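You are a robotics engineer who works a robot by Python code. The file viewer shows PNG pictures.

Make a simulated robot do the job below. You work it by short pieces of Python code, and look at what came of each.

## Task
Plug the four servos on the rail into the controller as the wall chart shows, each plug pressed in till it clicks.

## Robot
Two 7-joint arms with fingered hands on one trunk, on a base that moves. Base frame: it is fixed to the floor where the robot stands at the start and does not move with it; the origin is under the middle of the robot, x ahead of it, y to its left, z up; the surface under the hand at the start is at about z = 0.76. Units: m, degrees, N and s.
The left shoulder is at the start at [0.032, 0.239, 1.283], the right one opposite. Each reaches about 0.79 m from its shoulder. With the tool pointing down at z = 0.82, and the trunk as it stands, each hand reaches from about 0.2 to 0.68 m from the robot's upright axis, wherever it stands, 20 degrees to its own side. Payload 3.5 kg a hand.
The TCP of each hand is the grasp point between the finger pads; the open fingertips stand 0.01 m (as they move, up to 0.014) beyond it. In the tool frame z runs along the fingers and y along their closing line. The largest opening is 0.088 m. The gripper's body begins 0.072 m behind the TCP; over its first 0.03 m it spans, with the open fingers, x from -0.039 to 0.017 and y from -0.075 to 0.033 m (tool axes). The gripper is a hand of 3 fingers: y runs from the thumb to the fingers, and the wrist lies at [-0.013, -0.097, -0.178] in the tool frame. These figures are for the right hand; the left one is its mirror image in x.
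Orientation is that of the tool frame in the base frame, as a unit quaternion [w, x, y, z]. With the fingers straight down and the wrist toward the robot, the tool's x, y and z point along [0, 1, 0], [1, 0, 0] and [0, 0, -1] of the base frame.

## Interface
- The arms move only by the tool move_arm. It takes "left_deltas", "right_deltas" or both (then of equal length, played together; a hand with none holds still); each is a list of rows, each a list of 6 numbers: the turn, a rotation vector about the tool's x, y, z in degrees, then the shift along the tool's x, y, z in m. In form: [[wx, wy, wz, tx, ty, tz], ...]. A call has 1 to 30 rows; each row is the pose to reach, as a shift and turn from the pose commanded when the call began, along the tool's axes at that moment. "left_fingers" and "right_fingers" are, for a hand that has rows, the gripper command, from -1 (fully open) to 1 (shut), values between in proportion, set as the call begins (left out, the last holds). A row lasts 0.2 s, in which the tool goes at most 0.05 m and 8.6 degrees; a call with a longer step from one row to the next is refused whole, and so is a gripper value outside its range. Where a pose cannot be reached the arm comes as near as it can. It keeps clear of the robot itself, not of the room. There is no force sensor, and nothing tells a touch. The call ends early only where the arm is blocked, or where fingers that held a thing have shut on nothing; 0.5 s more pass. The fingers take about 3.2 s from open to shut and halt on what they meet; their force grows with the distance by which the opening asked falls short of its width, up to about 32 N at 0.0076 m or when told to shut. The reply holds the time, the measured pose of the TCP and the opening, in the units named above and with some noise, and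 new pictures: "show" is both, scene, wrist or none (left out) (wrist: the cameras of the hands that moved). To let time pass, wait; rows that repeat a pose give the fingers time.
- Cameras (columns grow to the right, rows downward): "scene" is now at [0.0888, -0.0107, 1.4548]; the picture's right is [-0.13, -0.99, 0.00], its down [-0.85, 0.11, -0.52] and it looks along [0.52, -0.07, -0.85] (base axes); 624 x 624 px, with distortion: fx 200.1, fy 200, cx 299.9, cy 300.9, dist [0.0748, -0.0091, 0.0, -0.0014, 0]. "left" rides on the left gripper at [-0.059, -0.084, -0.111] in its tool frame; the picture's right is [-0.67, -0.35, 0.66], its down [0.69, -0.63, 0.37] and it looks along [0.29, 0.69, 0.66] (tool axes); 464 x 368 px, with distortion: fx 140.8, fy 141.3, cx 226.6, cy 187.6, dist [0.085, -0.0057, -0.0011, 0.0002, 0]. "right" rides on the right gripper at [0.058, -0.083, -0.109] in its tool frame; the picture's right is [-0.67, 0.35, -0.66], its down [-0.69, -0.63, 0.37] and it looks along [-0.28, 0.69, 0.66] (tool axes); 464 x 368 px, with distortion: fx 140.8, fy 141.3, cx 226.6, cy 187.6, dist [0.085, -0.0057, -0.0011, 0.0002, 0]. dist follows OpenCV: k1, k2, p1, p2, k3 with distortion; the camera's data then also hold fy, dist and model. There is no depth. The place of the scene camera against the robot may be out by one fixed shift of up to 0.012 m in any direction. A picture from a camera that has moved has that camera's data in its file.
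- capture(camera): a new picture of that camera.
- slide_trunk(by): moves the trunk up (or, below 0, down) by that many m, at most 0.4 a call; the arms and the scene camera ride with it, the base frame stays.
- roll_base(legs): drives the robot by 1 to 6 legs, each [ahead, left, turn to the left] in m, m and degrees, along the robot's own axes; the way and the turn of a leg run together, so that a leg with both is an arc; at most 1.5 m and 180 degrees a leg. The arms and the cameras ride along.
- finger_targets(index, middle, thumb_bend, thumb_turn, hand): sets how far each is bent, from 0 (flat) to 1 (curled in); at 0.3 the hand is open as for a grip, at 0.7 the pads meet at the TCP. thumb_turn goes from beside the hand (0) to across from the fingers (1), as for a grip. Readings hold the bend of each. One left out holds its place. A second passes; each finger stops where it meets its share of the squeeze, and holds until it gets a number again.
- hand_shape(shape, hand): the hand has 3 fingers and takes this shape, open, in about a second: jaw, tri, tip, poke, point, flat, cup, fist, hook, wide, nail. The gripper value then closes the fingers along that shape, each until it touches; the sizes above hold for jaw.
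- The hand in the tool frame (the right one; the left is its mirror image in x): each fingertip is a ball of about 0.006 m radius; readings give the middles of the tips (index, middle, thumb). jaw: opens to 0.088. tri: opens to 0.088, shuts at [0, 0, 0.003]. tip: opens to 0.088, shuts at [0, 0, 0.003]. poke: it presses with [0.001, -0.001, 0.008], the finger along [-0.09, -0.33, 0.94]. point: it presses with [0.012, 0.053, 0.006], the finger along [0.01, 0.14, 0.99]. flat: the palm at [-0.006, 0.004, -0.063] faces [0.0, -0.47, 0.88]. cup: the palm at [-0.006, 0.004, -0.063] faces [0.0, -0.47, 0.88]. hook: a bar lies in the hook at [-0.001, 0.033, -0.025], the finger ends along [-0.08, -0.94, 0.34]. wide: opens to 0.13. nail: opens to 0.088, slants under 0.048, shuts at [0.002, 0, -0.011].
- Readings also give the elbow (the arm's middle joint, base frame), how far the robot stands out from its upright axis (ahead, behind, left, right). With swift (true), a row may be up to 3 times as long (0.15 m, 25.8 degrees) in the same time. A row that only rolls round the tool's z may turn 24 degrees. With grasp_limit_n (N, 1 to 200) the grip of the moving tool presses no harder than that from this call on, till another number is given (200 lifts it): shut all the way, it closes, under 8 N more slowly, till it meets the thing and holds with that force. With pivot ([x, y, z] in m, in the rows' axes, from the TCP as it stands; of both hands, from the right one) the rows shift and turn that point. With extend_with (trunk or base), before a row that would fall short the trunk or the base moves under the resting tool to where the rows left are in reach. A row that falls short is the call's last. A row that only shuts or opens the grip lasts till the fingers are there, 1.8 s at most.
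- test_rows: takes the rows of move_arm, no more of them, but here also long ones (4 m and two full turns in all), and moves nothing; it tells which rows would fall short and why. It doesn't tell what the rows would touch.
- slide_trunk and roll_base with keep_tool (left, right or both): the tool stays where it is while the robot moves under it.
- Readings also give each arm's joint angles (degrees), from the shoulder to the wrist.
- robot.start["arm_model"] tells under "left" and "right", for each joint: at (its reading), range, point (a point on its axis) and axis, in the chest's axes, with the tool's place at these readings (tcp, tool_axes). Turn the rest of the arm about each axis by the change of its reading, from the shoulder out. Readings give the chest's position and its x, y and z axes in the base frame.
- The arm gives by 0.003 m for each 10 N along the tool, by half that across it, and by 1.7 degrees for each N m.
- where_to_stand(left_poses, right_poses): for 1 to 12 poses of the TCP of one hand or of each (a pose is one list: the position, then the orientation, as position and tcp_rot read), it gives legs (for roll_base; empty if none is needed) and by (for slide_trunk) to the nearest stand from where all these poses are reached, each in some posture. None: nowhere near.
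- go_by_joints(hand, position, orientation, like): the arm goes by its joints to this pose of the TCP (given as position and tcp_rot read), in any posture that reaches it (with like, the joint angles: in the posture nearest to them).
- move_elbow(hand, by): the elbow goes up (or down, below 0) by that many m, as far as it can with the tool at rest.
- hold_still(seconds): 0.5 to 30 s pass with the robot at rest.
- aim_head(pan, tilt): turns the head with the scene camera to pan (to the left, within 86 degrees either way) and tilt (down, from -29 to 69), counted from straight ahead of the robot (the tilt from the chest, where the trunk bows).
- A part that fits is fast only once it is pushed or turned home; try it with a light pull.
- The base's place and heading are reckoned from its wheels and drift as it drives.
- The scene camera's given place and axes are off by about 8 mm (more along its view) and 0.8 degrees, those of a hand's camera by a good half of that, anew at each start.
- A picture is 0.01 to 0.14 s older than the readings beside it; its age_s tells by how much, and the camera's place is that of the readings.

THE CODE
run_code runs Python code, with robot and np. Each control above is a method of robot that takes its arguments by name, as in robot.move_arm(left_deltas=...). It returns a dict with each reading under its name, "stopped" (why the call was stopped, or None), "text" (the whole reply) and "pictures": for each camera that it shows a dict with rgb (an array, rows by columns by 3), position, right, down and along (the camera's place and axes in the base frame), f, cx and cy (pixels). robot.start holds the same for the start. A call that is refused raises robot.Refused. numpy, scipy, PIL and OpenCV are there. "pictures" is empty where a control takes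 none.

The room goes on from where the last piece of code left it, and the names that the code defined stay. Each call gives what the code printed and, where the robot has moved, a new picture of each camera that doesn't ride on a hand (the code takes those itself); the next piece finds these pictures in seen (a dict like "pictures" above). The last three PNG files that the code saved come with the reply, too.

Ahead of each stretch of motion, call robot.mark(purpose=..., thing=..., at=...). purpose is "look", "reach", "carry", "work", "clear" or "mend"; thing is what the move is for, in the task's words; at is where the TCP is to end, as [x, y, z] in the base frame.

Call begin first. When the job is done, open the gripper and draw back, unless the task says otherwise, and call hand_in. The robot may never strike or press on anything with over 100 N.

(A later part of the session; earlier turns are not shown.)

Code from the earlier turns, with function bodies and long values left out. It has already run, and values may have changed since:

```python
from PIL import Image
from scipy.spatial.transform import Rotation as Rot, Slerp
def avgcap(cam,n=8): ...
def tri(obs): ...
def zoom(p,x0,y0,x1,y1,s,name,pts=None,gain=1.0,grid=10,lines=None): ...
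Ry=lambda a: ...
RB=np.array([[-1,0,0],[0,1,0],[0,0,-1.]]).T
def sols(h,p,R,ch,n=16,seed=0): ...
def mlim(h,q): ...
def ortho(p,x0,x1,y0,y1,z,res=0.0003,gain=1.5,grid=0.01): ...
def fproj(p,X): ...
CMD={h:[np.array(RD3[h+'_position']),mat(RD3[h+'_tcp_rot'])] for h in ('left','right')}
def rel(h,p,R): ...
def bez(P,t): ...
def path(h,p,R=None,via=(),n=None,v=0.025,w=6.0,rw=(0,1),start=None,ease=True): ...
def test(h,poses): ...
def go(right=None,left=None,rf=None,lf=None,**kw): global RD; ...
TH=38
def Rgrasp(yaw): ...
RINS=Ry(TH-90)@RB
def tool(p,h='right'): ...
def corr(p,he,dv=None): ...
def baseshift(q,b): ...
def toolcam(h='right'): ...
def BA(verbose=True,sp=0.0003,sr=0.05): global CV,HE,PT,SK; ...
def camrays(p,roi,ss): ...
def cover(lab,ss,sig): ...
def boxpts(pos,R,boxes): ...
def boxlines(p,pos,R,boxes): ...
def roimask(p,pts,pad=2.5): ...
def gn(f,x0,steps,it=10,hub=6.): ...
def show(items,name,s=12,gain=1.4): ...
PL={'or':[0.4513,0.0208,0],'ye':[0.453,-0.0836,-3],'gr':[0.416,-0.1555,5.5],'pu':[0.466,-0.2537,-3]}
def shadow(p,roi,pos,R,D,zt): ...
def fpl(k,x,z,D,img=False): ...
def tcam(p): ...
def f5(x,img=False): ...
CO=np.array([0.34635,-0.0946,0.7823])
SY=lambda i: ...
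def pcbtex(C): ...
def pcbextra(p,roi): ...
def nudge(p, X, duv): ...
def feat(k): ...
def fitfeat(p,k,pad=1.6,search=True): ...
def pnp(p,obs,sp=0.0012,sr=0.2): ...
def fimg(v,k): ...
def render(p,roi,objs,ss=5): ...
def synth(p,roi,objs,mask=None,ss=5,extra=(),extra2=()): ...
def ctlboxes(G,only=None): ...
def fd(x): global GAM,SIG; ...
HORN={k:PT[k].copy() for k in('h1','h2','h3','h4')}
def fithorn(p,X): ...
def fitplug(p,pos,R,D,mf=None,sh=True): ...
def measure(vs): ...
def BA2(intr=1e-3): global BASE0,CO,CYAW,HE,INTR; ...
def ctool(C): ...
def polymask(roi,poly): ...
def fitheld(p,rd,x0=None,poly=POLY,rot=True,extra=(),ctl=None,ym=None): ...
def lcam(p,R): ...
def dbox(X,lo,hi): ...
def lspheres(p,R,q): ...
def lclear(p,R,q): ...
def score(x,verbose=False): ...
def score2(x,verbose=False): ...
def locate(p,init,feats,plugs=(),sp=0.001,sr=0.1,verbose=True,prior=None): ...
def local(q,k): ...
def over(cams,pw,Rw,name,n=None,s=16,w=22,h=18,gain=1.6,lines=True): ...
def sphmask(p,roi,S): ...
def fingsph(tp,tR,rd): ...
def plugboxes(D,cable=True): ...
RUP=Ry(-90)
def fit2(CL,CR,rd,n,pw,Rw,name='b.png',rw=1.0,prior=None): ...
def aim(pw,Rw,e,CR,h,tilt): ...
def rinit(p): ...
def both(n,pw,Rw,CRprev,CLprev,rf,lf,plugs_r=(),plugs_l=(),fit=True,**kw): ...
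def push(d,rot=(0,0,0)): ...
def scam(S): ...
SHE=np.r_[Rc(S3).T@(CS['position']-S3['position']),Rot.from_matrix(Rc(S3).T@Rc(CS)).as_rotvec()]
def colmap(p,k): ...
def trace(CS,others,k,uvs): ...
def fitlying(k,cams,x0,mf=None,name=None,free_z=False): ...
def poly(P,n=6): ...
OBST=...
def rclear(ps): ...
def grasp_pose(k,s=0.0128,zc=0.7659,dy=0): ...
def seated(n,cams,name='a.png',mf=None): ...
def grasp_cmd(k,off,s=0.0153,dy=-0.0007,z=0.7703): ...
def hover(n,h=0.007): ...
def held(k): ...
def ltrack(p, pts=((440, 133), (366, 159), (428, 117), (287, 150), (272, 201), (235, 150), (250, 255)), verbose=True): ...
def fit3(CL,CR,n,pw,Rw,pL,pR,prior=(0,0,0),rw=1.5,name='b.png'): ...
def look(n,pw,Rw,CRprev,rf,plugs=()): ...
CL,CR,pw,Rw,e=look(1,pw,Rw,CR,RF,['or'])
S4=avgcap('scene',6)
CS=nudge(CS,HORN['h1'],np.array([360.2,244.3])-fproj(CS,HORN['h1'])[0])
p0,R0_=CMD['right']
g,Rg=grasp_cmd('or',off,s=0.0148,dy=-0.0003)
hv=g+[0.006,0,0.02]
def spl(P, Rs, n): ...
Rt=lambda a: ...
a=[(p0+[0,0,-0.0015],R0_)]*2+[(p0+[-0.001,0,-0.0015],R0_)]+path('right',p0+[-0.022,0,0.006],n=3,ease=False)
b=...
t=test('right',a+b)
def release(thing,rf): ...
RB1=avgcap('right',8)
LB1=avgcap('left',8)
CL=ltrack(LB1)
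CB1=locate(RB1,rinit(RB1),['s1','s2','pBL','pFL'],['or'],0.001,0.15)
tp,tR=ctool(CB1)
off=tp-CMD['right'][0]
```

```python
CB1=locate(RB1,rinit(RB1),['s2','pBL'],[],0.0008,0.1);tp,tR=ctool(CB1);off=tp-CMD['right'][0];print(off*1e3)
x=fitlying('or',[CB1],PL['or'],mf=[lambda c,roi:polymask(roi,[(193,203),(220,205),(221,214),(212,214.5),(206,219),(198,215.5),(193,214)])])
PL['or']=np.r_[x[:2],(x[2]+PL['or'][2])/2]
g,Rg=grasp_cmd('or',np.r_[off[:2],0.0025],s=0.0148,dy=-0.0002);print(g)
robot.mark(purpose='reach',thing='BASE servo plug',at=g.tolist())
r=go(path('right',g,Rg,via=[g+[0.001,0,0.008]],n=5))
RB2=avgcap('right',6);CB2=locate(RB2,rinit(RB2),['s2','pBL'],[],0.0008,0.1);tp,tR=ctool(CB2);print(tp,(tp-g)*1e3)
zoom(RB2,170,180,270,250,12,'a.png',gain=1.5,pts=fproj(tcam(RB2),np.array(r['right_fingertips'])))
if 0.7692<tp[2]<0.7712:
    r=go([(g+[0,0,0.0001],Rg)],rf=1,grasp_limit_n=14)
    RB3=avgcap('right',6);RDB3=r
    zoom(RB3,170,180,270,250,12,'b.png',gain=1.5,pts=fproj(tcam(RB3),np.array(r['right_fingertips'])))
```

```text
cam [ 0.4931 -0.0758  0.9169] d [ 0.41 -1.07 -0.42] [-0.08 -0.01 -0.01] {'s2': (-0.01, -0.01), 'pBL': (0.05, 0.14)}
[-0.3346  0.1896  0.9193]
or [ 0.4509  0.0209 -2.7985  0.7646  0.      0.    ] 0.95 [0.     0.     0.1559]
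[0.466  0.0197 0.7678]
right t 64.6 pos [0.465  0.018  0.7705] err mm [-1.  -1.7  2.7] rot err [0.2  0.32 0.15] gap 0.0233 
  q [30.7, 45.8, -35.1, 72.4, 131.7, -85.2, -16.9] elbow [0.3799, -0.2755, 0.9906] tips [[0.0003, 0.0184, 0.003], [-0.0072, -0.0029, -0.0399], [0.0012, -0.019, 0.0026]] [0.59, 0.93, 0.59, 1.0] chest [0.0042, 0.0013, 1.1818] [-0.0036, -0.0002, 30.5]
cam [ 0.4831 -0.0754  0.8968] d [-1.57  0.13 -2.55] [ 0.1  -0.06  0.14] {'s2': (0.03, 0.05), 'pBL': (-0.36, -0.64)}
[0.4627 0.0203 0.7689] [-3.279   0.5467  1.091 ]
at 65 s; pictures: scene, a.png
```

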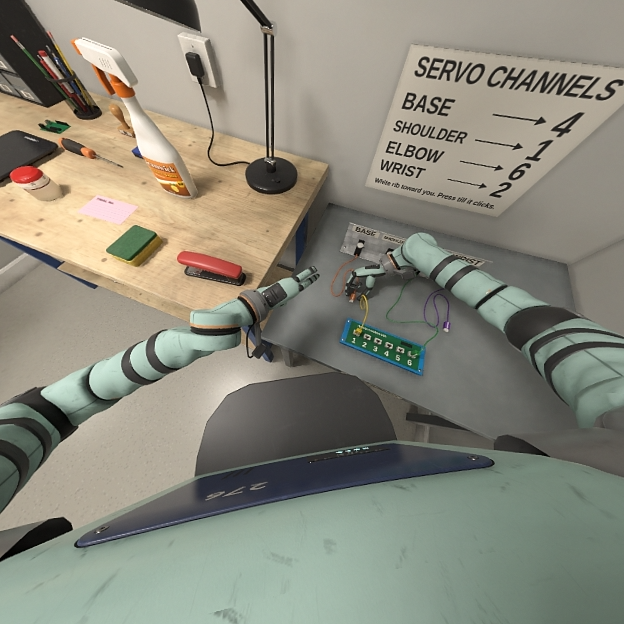

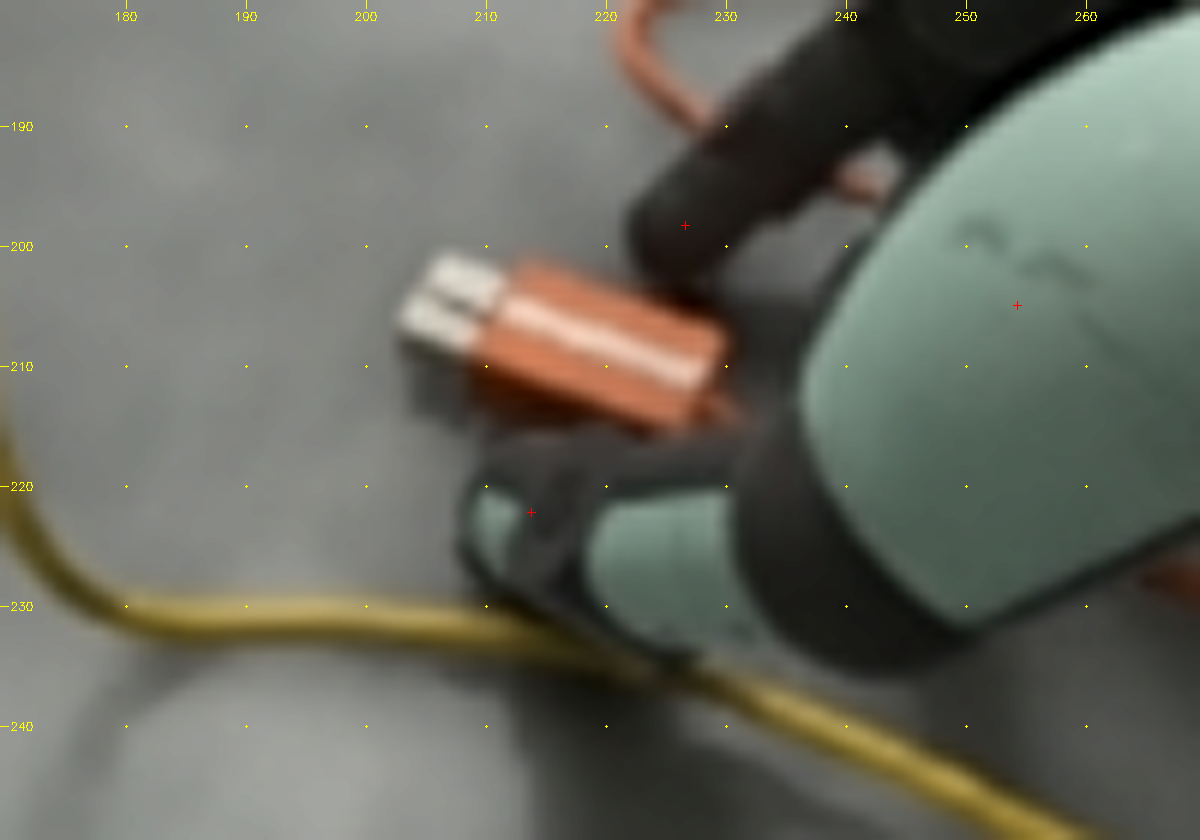

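```python
r=go([(g+[0,0.0003,0.0002],Rg)],rf=1,grasp_limit_n=14)
RB3=avgcap('right',6);RDB3=r
hv=hover(4)+[0,0.0003,0.0005]
robot.mark(purpose='carry',thing='BASE servo plug',at=hv.tolist())
r=go(path('right',g+[0.004,0,0.02],Rg,via=[g+[0,0,0.01]],v=0.008))
RB4=avgcap('right',6);RDB4=r
Image.fromarray(np.hstack([zoom(p,185,185,250,240,12,None,gain=1.5) for p in (RB3,RB4)])).save('a.png')
ps=spl([CMD['right'][0],[0.485,-0.02,0.815],[0.465,-0.078,0.826],[0.405,-0.103,0.827],[0.36,-0.11,0.82],hv],[Rg,Rt(80),Rt(58),Rt(24),Rt(3),RINS],18)
print(test('right',ps));rclear(ps)
```

```text
right t 66.1 pos [0.4649 0.018  0.7704] err mm [-1.1 -2.   2.4] rot err [0.09 0.32 0.19] gap 0.0078 
  q [30.7, 45.8, -35.2, 72.5, 131.7, -85.2, -16.9] elbow [0.3799, -0.2755, 0.9906] tips [[0.0002, 0.009, 0.003], [-0.0063, -0.0027, -0.0438], [0.0015, -0.0108, 0.0025]] [0.67, 0.97, 0.66, 1.0] chest [0.0041, 0.0013, 1.1817] [-0.0036, -0.0003, 30.5]
right t 68.0 pos [0.4693 0.0189 0.7882] err mm [-0.7 -0.8  0.4] rot err [0.09 0.32 0.19] gap 0.006 
  q [31.3, 47.8, -34.9, 75.4, 132.7, -85.6, -14.1] elbow [0.3862, -0.2777, 0.9993] tips [[0.001, 0.0089, 0.0042], [-0.0065, -0.0017, -0.0488], [0.0005, -0.0116, 0.0028]] [0.65, 1.0, 0.66, 1.0] chest [0.0045, 0.0014, 1.1817] [-0.0036, -0.0002, 30.5]
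max step 0.019 6.6
every row is in reach
right fingertips at the last pose, as now bent (base frame): [[0.344, -0.102, 0.81], [0.307, -0.113, 0.849], [0.343, -0.122, 0.81]]
table  [23, 33, 42, 48, 52, 53, 54, 55, 55, 55, 55, 55, 55, 55, 54, 50, 44, 41]
ctl    [79, 89, 96, 98, 96, 90, 83, 76, 68, 61, 54, 48, 44, 42, 38, 28, 21, 17]
plug   [113, 120, 125, 125, 121, 116, 110, 105, 96, 84, 73, 62, 52, 42, 33, 25, 21, 21]
gr     [120, 113, 105, 94, 81, 69, 58, 50, 44, 41, 41, 44, 47, 41, 33, 26, 25, 27]
ye     [31, 40, 46, 45, 45, 48, 46, 45, 45, 46, 45, 38, 34, 32, 34, 38, 43, 47]
rail   [49, 61, 78, 95, 108, 123, 136, 148, 160, 173, 186, 199, 210, 221, 233, 248, 260, 267]
left   [165, 166, 168, 172, 176, 179, 183, 184, 184, 184, 183, 183, 184, 187, 191, 198, 204, 208]
sh     [498, 488, 473, 453, 427, 399, 372, 347, 322, 300, 279, 262, 249, 240, 239, 244, 250, 253]
at 68 s; pictures: scene, a.png
```

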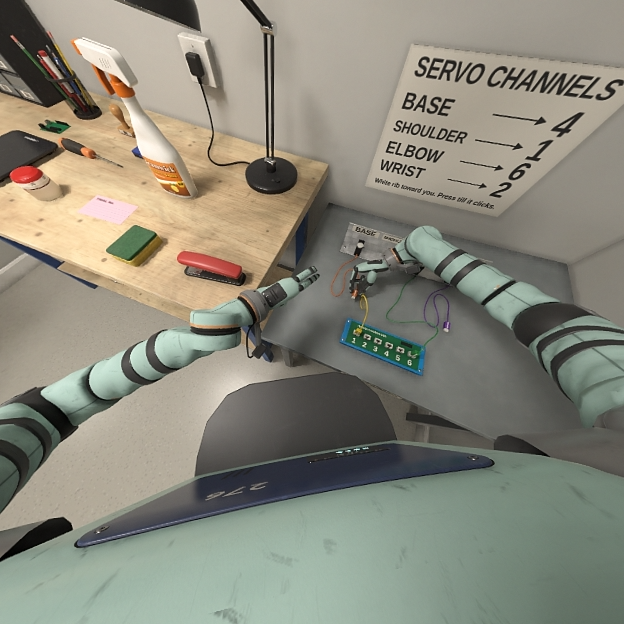

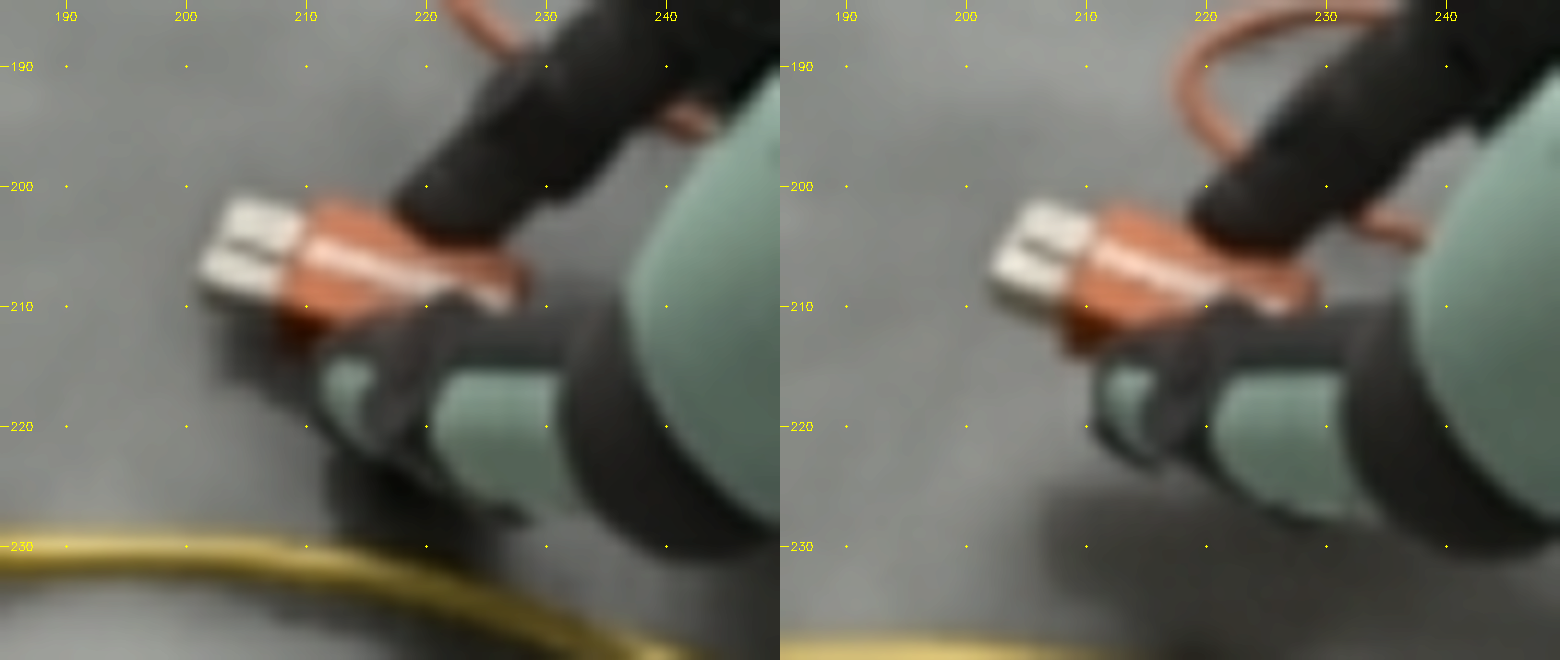

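```python
hv=hover(4)+[0,0.0008,0.002]
ps=spl([CMD['right'][0],[0.485,-0.02,0.815],[0.465,-0.078,0.826],[0.405,-0.103,0.827],[0.36,-0.109,0.821],hv],[Rg,Rt(80),Rt(58),Rt(24),Rt(3),RINS],18)
r=go(ps)
RB5=avgcap('right',8);LB5=avgcap('left',8);CL=ltrack(LB5)
RF=['s2','s3','s4','s5'];CR=locate(RB5,rinit(RB5),RF+['pFR'],[],0.001,0.12)
x,(pp,Rp),im=fitheld(RB5,RD,poly=[(201,207),(204,200),(210,200),(215,201.5),(218,203.5),(221,206),(227,207.5),(226,209),(219,208.5),(212,210.5),(207,210),(201,211)],ym=0.0,x0=[-0.0135,-0.003,0,0,0])
tp,tR=ctool(CR);pw=tp+tR@pp;Rw=tR@Rp;print('tip-hole',(pw-Rw[:,0]*.008-CO-[0,SY(4),0])*1e3,np.degrees(Rot.from_matrix(Rw@RUP.T).as_rotvec()),(tp-CMD['right'][0])*1e3)
over([CL,local(CR,'s4')],pw,Rw,'a.png',w=26)
```

```text
max step 0.019 6.6
right t 72.8 pos [ 0.3428 -0.1113  0.813 ] err mm [ 0.2 -1.1 -0.3] rot err [-0.05 -0.1   0.1 ] gap 0.0063 
  q [-47.3, 30.6, -13.1, 139.1, 6.2, -22.2, -44.7] elbow [0.0222, -0.4095, 1.0139] tips [[-0.0007, 0.009, 0.0047], [-0.0065, -0.0017, -0.0488], [0.0005, -0.0116, 0.0028]] [0.65, 1.0, 0.66, 1.0] chest [0.0021, 0.0008, 1.1811] [-0.0036, -0.0002, 30.5]
(440, 133) [-1.49  0.55] 2.4; (366, 159) [-0.39  0.22] 2.0; (287, 150) [ 0.15 -0.35] 37.9; (272, 201) [0.13 0.05] 2.4; -> [-1.38  0.46  0.38] [ 0.01 -0.07 -0.02]
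cam [ 0.2124 -0.2041  0.8383] d [-0.46  0.12  0.71] [ 0.02 -0.05 -0.07] {'s2': (-0.08, 0.05), 's3': (0.07, -0.0), 's4': (0.01, -0.03), 's5': (0.03, -0.01), 'pFR': (-0.07, 0.0)}
held [-13.5   -3.09] [-2.7 -0.9 -2.1] res 1.1 sd [0.06 0.08] [0.7 0.5 0.4]
tip-hole [1.5346 0.841  6.632 ] [ 2.1491 -1.0134 -2.7305] [-1.8713  0.3934  1.0899]
at 73 s; pictures: scene, a.png
```

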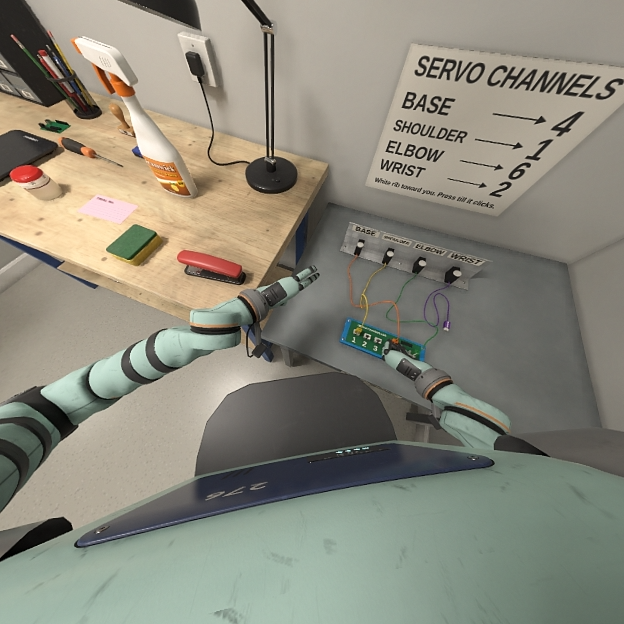

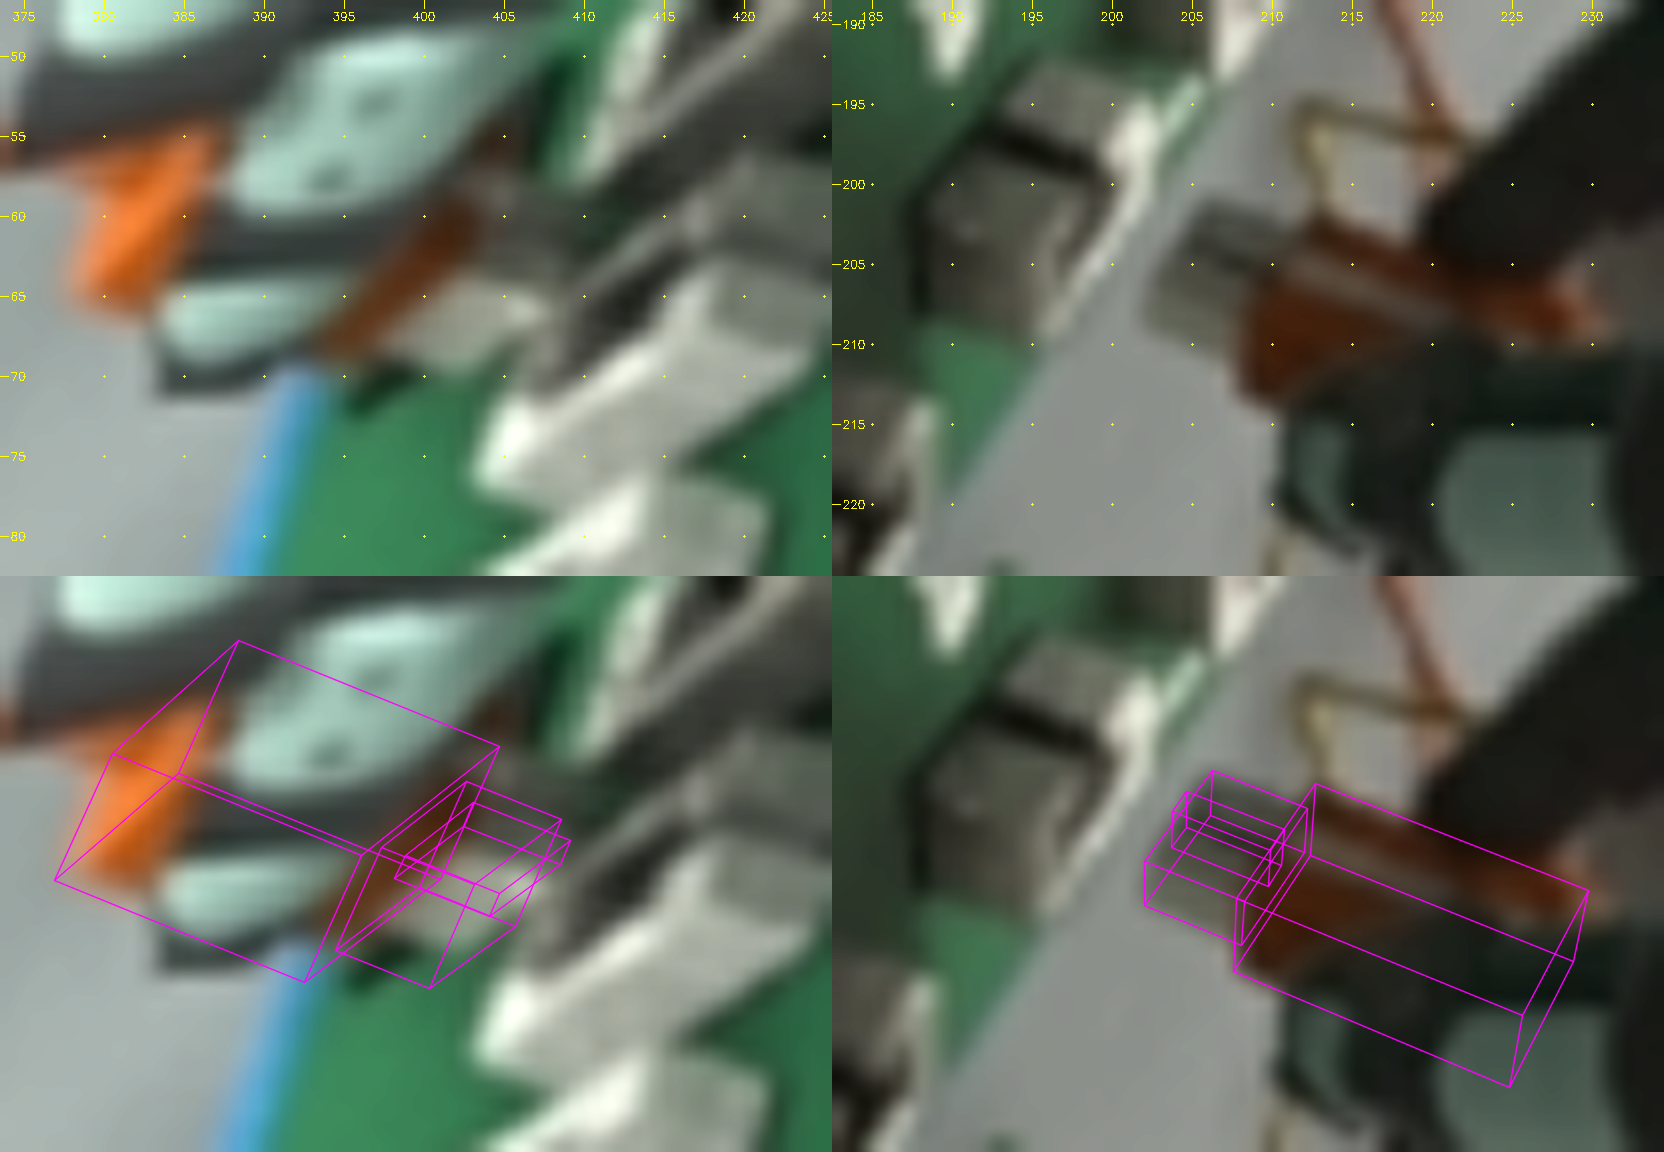

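```python
for k in ('s2','s3','s4','s5'):print(k,fitfeat(CL,k)['d'])
pR=[[(199,207),(204,198),(210,198.5),(210,201),(216,202),(218,203.5),(221,206.3),(227,207.5),(226,209),(219,208.5),(212,211),(209,216),(199,212)]]
pLp=[[(403,57),(407,58),(410,60),(407,67),(404,73),(398,73),(393,70),(395,66.5),(400,61.5)],[(375,59),(379,57.5),(385,56.5),(383,63),(381.5,69),(374,68)]]
pw,Rw,e=fit3(CL,CR,4,pw+[-0.0012,-0.0008,0.0002],Rw,pLp,pR,prior=[1.5,0,-2])
pw,Rw,e=fit3(CL,CR,4,pw,Rw,pLp,pR,prior=[1.5,0,-2])
```

```text
s2 [0.0427 0.0264]
s3 [-0.008  -0.0059]
s4 [-0.0213 -0.9634]
s5 [ 0.0815 -0.1513]
nose tip - hole mm [-0.09 -0.73  6.71] tilt [-2.   0.2  2.1] res 1.43 sd [0.05 0.05 0.03] [0.2 0.2 0.6] | tip in tool [15.6  -0.95 18.34] tool-cmd [-1.87  0.39  1.09]
nose tip - hole mm [-0.09 -0.73  6.71] tilt [-2.   0.2  2.1] res 1.45 sd [0.05 0.05 0.03] [0.2 0.2 0.5] | tip in tool [15.6  -0.95 18.34] tool-cmd [-1.87  0.39  1.09]
at 73 s; pictures: b.png, a.png
```

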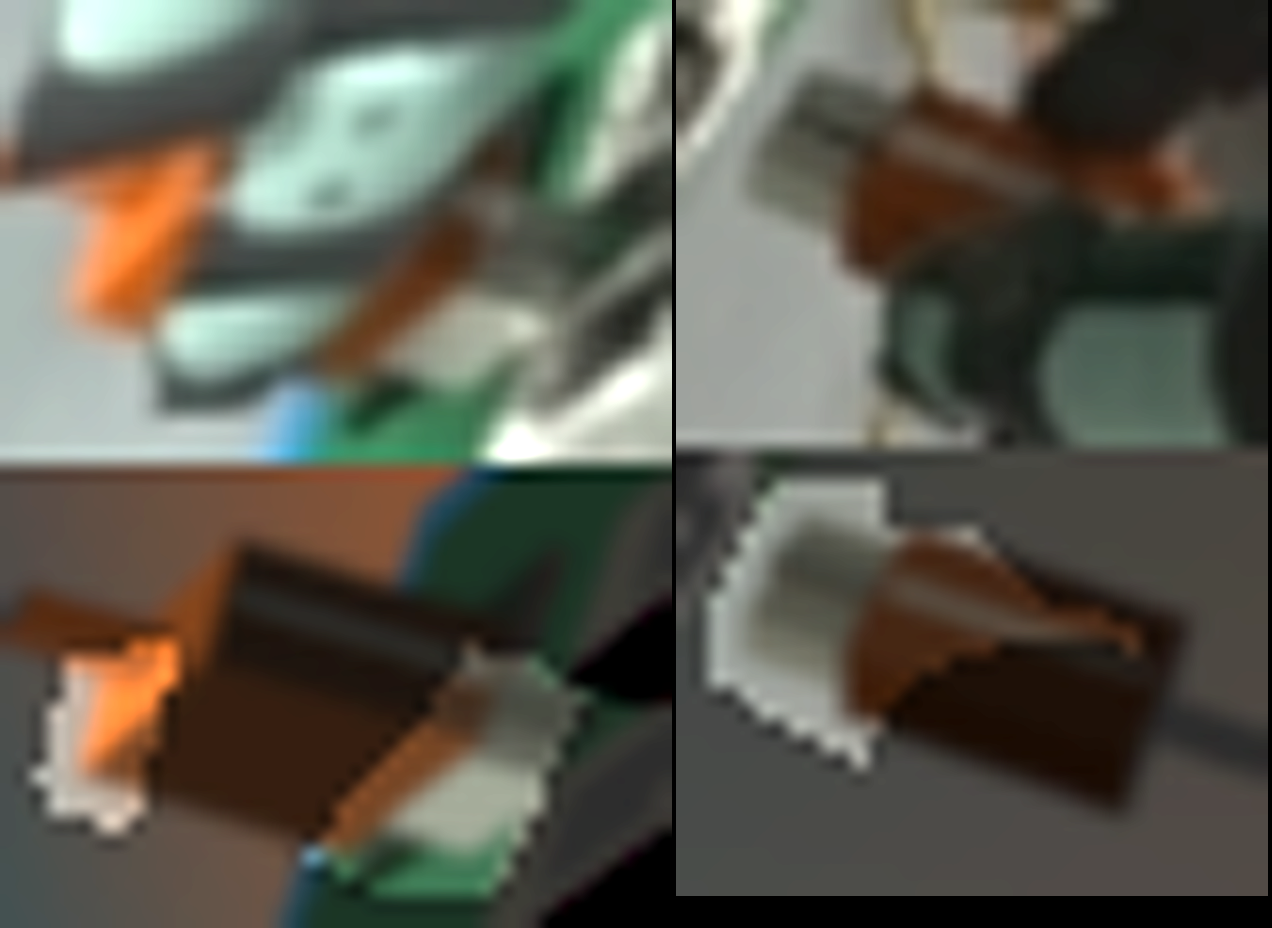

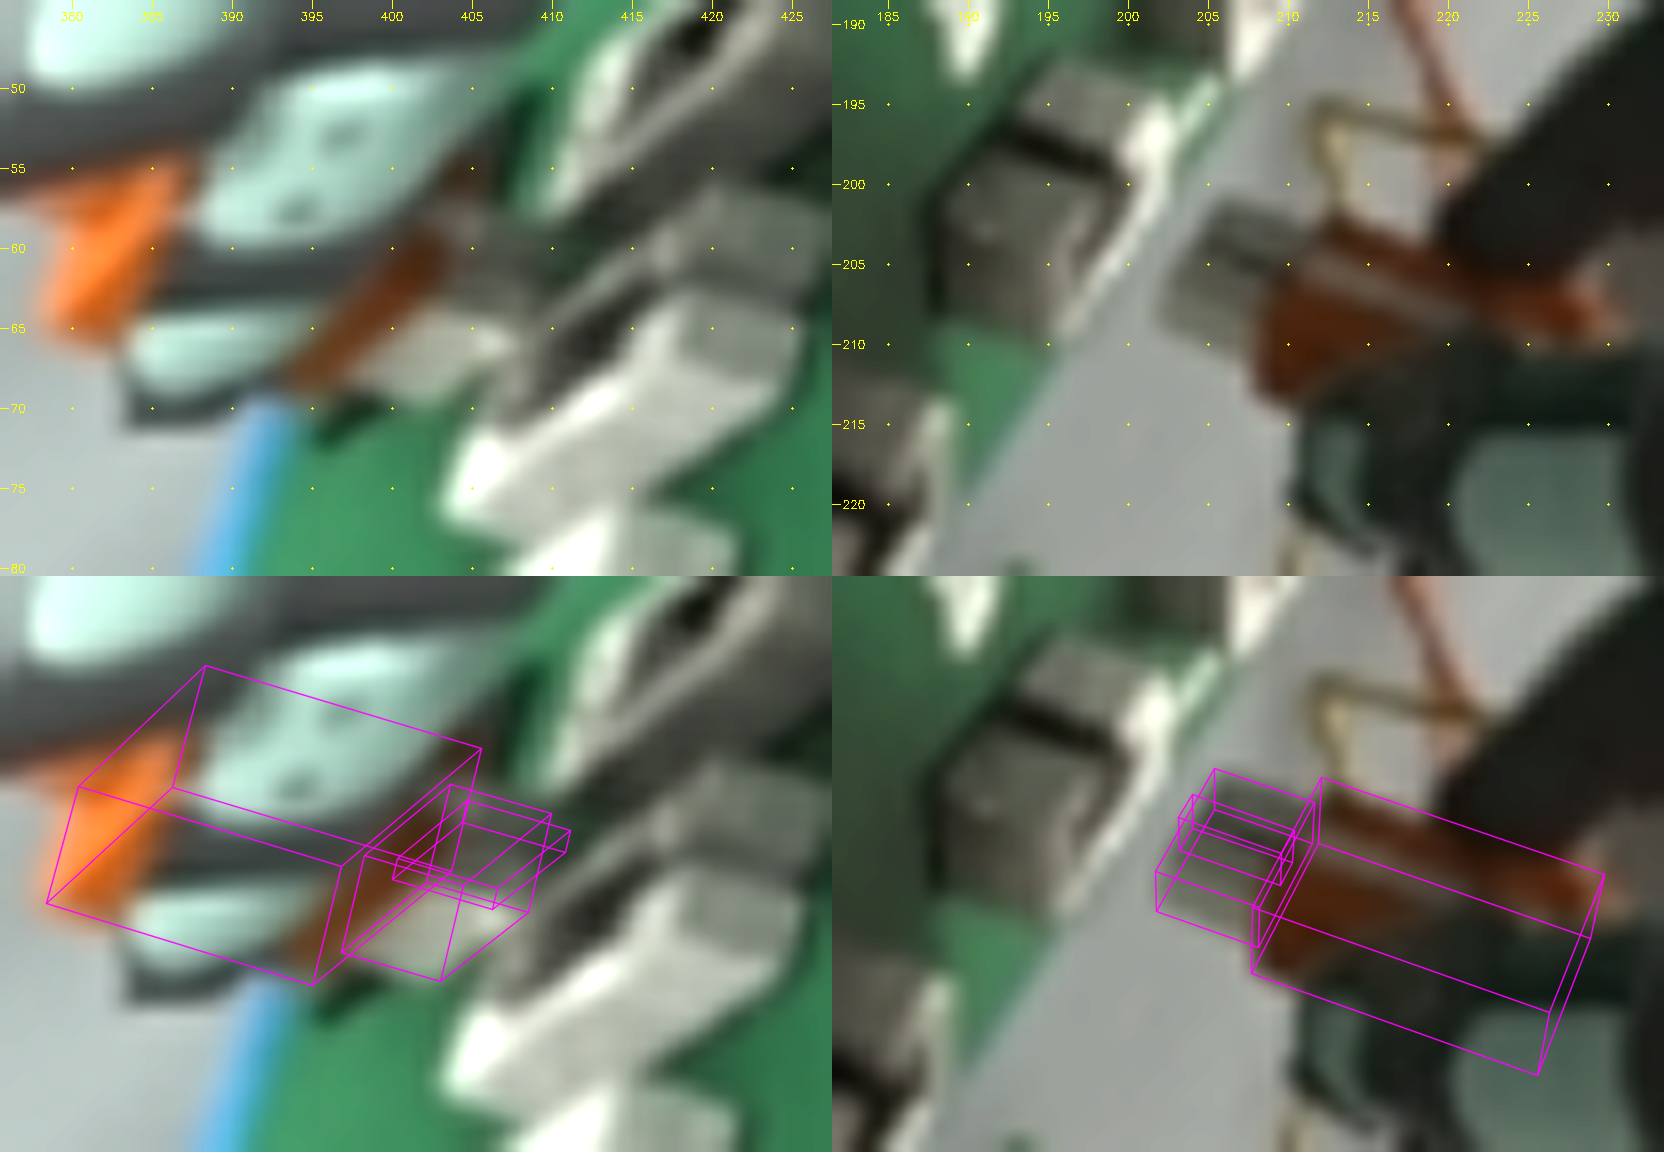

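```python
p_,R_=aim(pw,Rw,e*[1,0.8,1],CR,0.002,[-0.8,0,0])
robot.mark(purpose='work',thing='BASE servo plug',at=(p_+[0,0,-0.012]).tolist())
a=path('right',p_,R_,n=2,ease=False);b=path('right',p_+[0.0001,0,-0.006],R_,n=3,start=a[-1],ease=False)
r=go(a+b)
RF=['s2','s3','s5','pFR']
CL,CR,pw,Rw,e=look(4,pw,Rw,CR,RF)
```

```text
right t 74.3 pos [ 0.342  -0.1102  0.8052] err mm [-0.8 -0.2  2.6] rot err [ 0.17 -0.21  0.09] gap 0.006 
  q [-46.7, 30.3, -13.5, 136.7, 5.4, -19.2, -45.2] elbow [0.0221, -0.4084, 1.0137] tips [[-0.0007, 0.009, 0.0047], [-0.0065, -0.0017, -0.0488], [0.0002, -0.0119, 0.0023]] [0.65, 1.0, 0.66, 1.0] chest [0.0016, 0.0009, 1.1811] [-0.0036, -0.0002, 30.5]
cam [ 0.2126 -0.2036  0.8269] d [-0.49  0.5   0.21] [ 0.18 -0.12 -0.16] {'s2': (-0.01, 0.0), 's3': (-0.02, 0.03), 's5': (0.07, 0.0), 'pFR': (-0.12, -0.08)}
if rigid [ 0.43  0.5  -2.56] [-1.  -0.1  2. ] tool-cmd [-1.64  0.98  2.51]
at 74 s; pictures: scene, a.png
```

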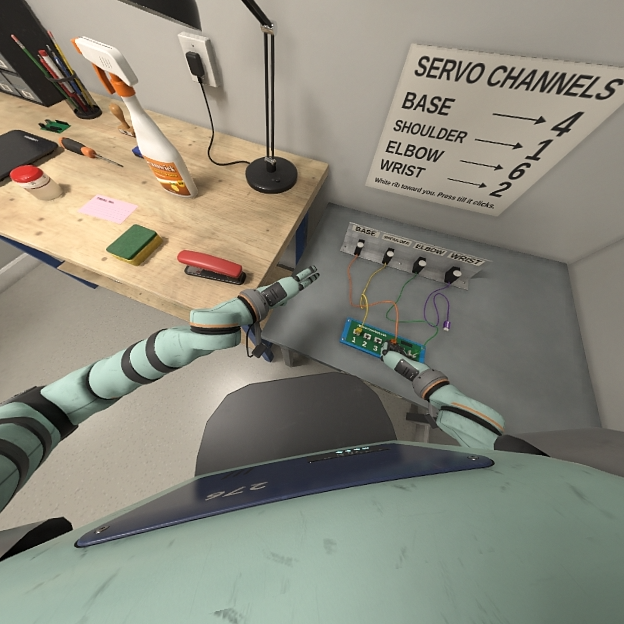

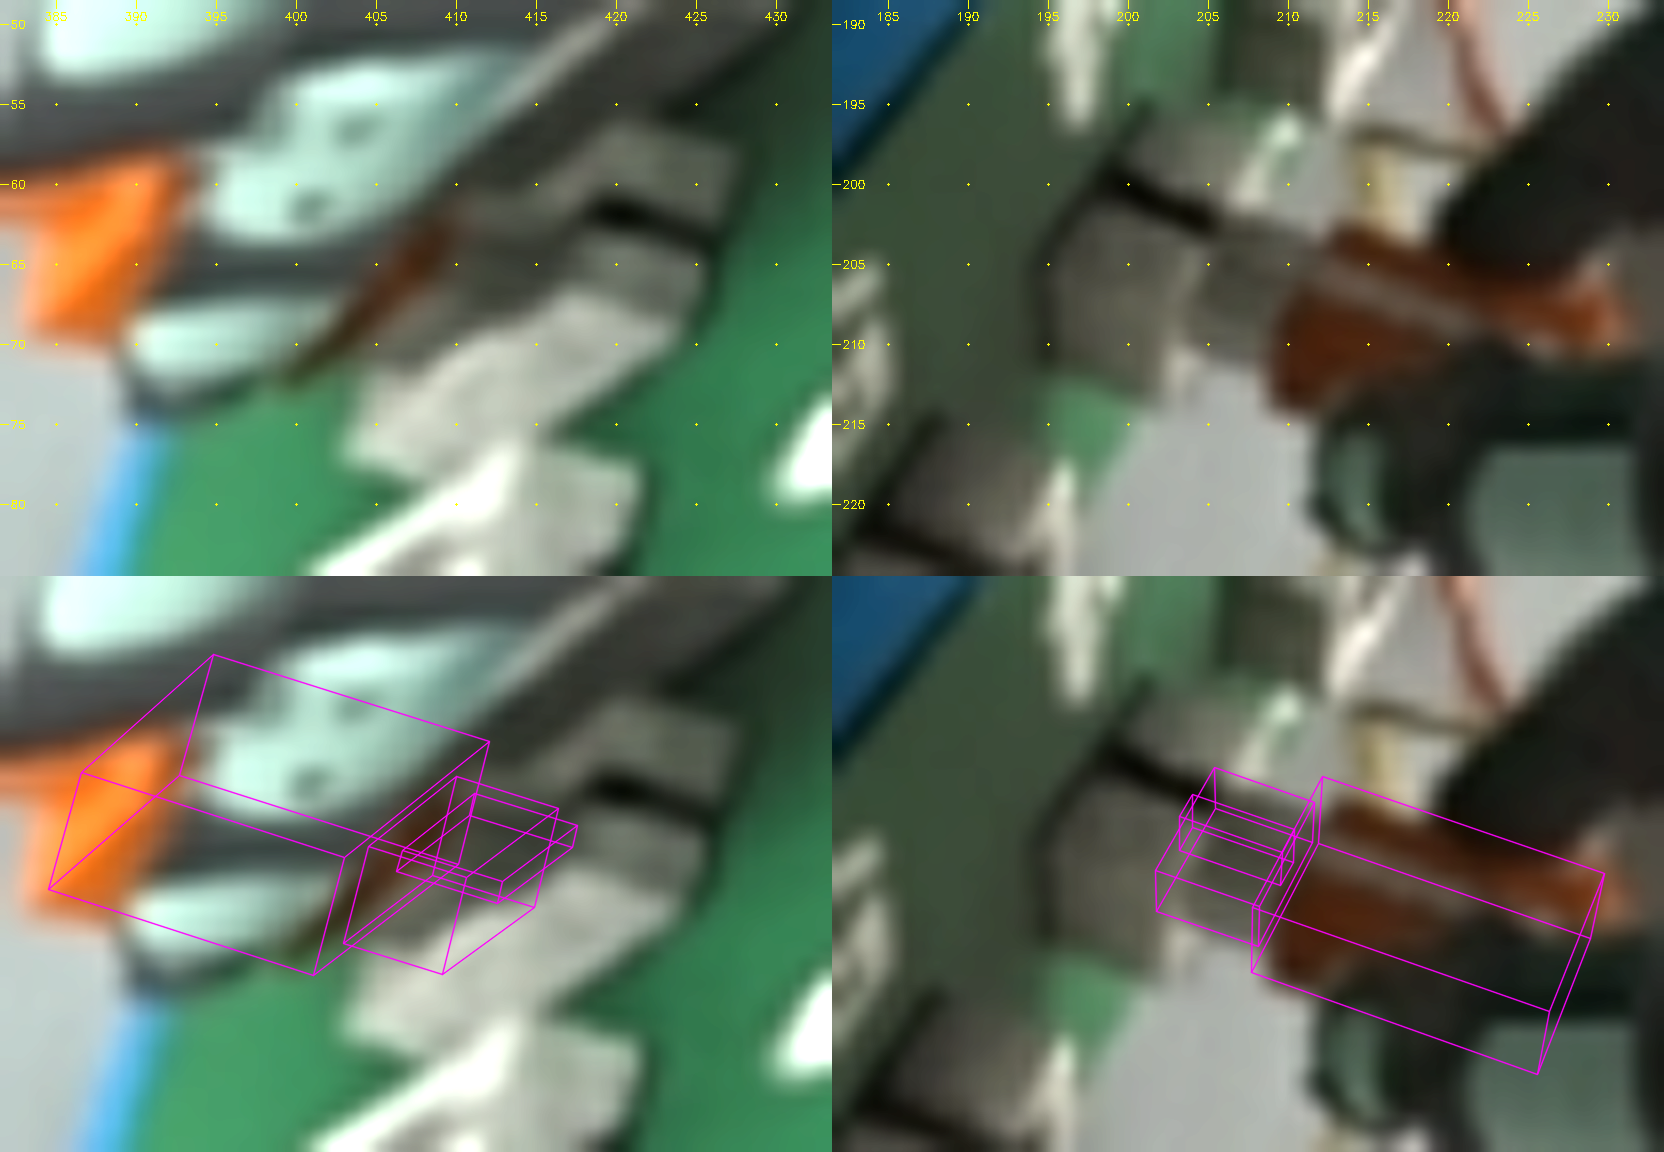

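```python
pR=[[(199,207),(204,198),(210,199.5),(210,201),(213,201),(215,203),(218,204),(221,207),(227,208),(226,209.5),(219,209),(212,211.5),(209,216),(199,212)]]
pLp=[[(409,60),(413,60),(418,62),(414,70),(410,76),(404,76),(399,73),(401,70),(406,64.5)],[(381,62.5),(385,61),(391,60),(389,66),(387.5,72),(380,71)]]
pw2,Rw2,e2=fit3(CL,CR,4,pw+[0,0,0.001],Rw,pLp,pR,prior=[0,0,0])
if e2[2]<-0.001 and abs(e2[:2]).max()<0.001:
    a=path('right',*push([-0.3,-0.3,-0.8]),n=2,ease=False);b=path('right',*push([0.1,-0.4,-4.5],[0.7,0,0]),n=2,start=a[-1],ease=False)
    r=go(a+b,rf=1,grasp_limit_n=25)
    CL,CR,pw,Rw,e=look(4,pw,Rw,CR,RF)
```

```text
nose tip - hole mm [-0.78 -1.38 -1.47] tilt [-6.7  2.7 -6. ] res 2.28 sd [0.09 0.09 0.07] [0.3 0.3 0.9] | tip in tool [15.45 -2.81 16.7 ] tool-cmd [-1.64  0.98  2.51]
at 74 s; pictures: b.png, a.png
```

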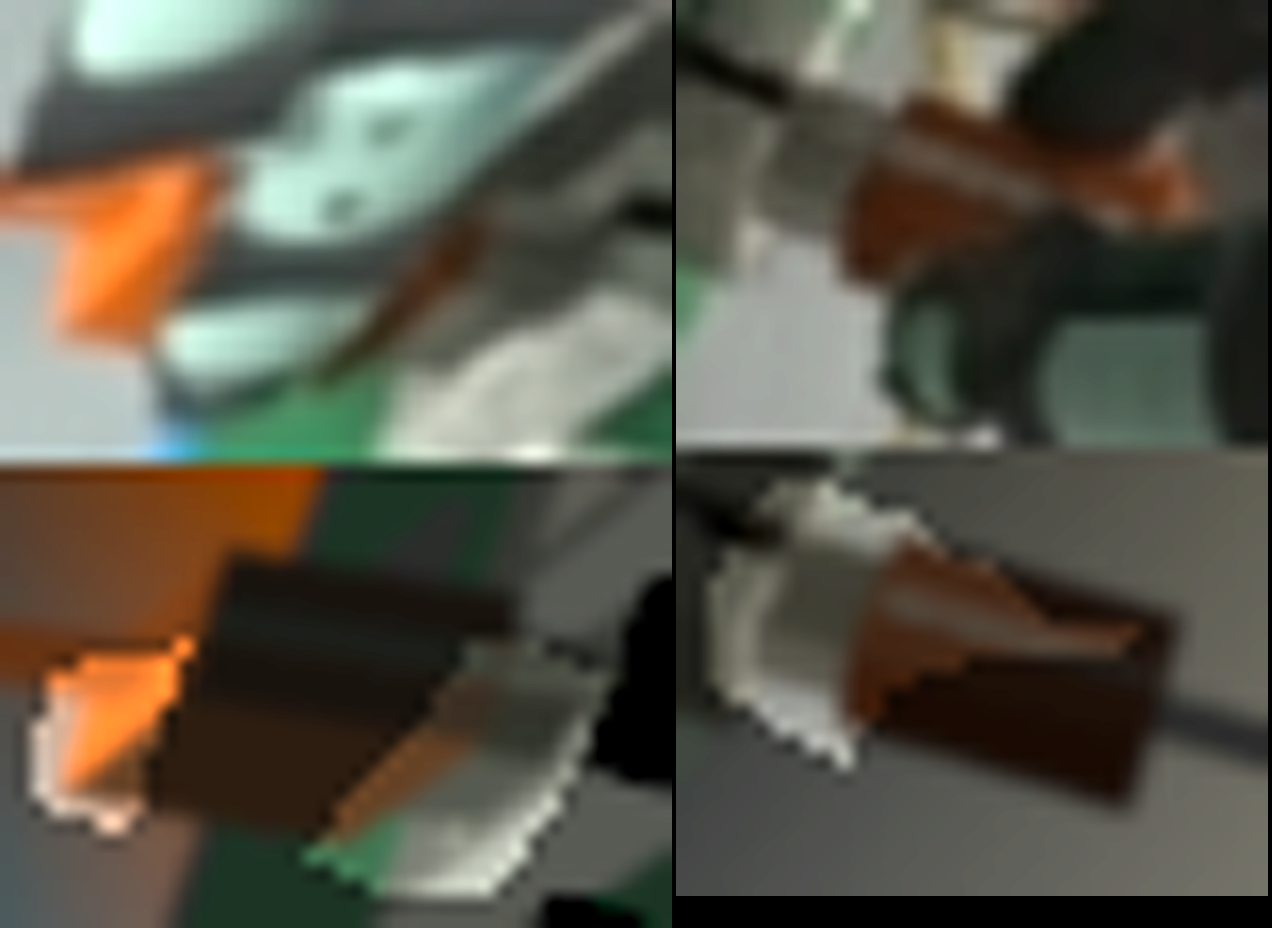

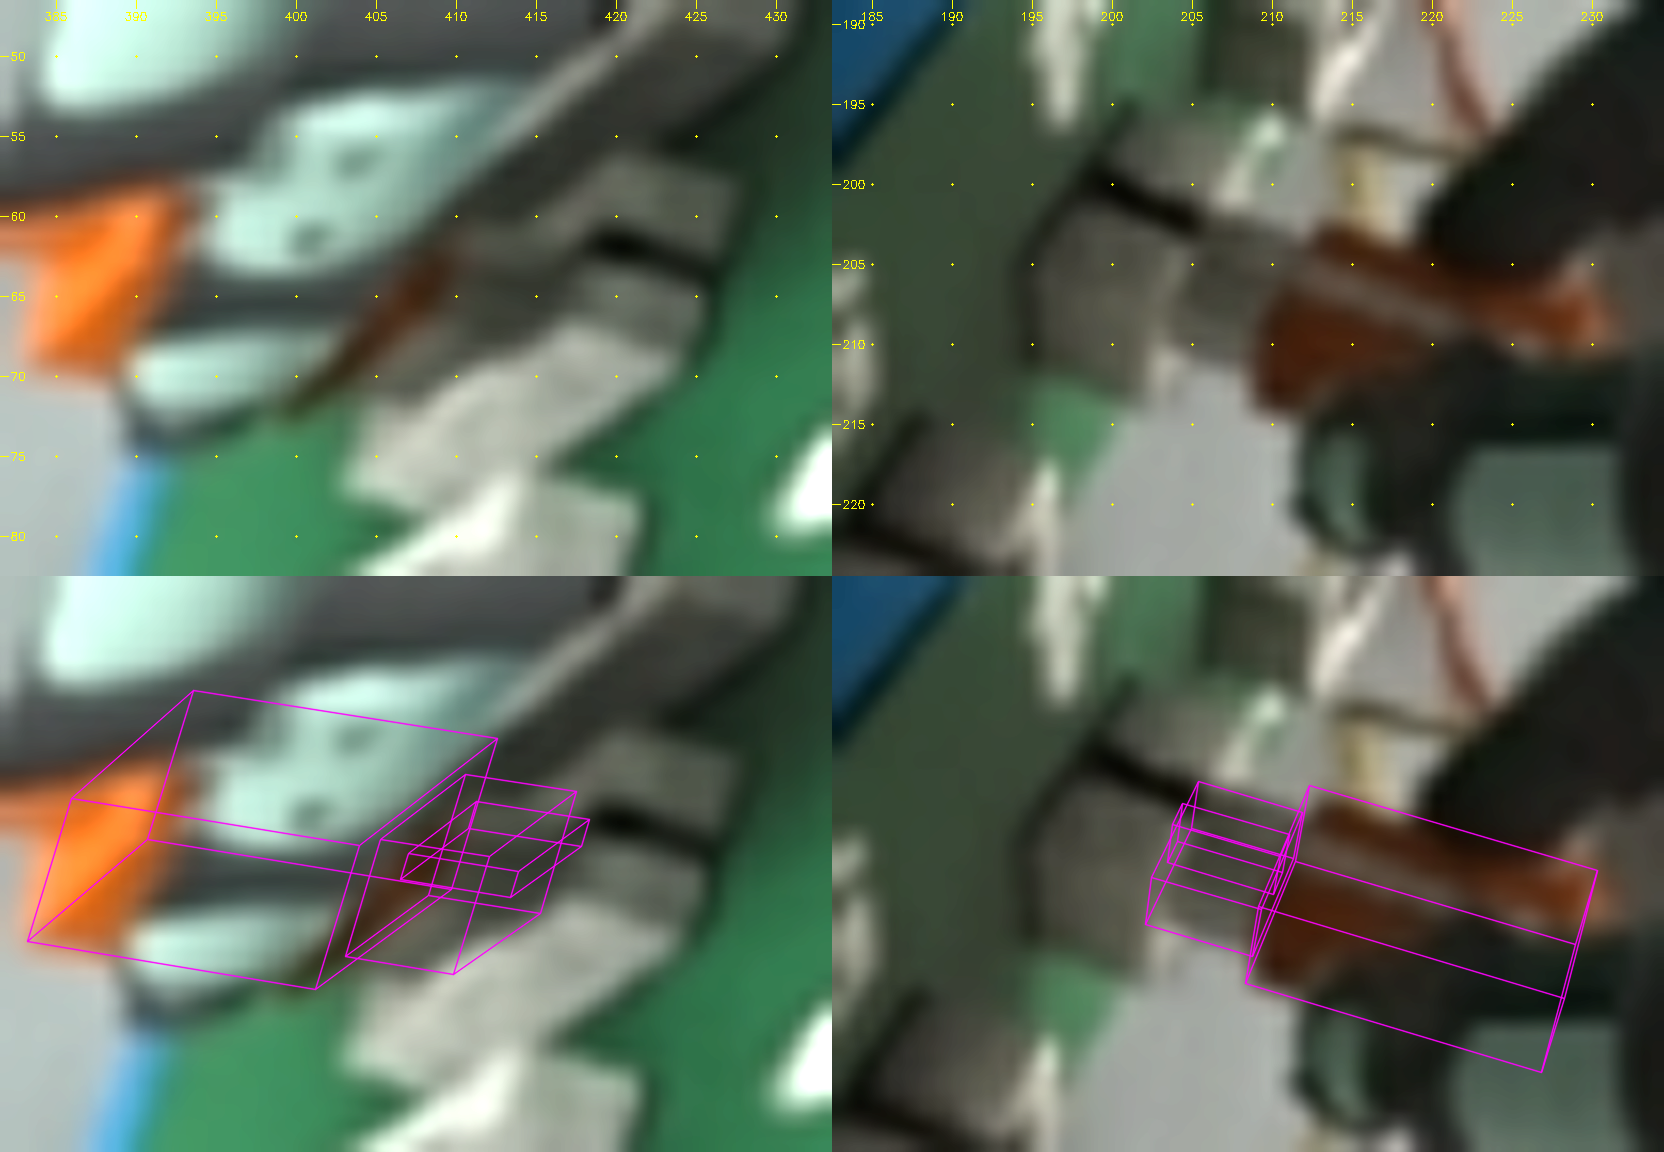

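```python
a=path('right',*push([-0.3,-0.4,-0.8],[0.4,0,0]),n=2,ease=False);b=path('right',*push([0.1,-0.6,-4.5],[1,0,0]),n=2,start=a[-1],ease=False)
r=go(a+b,rf=1,grasp_limit_n=25)
CL,CR,pw,Rw,e=look(4,pw,Rw,CR,RF)
```

```text
right t 75.5 pos [ 0.3411 -0.1108  0.8024] err mm [-1.8  0.1  4.3] rot err [ 0.2  -0.21  0.08] gap 0.0056 
  q [-46.7, 30.7, -13.5, 135.5, 5.4, -16.8, -45.2] elbow [0.0253, -0.4072, 1.014] tips [[0.0009, 0.0083, 0.0026], [-0.0065, -0.0017, -0.0488], [-0.0003, -0.0102, 0.0017]] [0.66, 1.0, 0.66, 1.0] chest [0.0008, 0.0016, 1.1814] [-0.0036, -0.0002, 30.5]
cam [ 0.2125 -0.2051  0.8221] d [-1.09  0.65 -0.14] [ 0.18 -0.03 -0.  ] {'s2': (0.01, -0.01), 's3': (0.01, -0.01), 's5': (0.0, 0.03), 'pFR': (-0.04, -0.08)}
if rigid [-0.28  0.43 -5.86] [0.2 0.1 2.2] tool-cmd [-2.36  1.35  3.75]
at 76 s; pictures: scene, a.png
```

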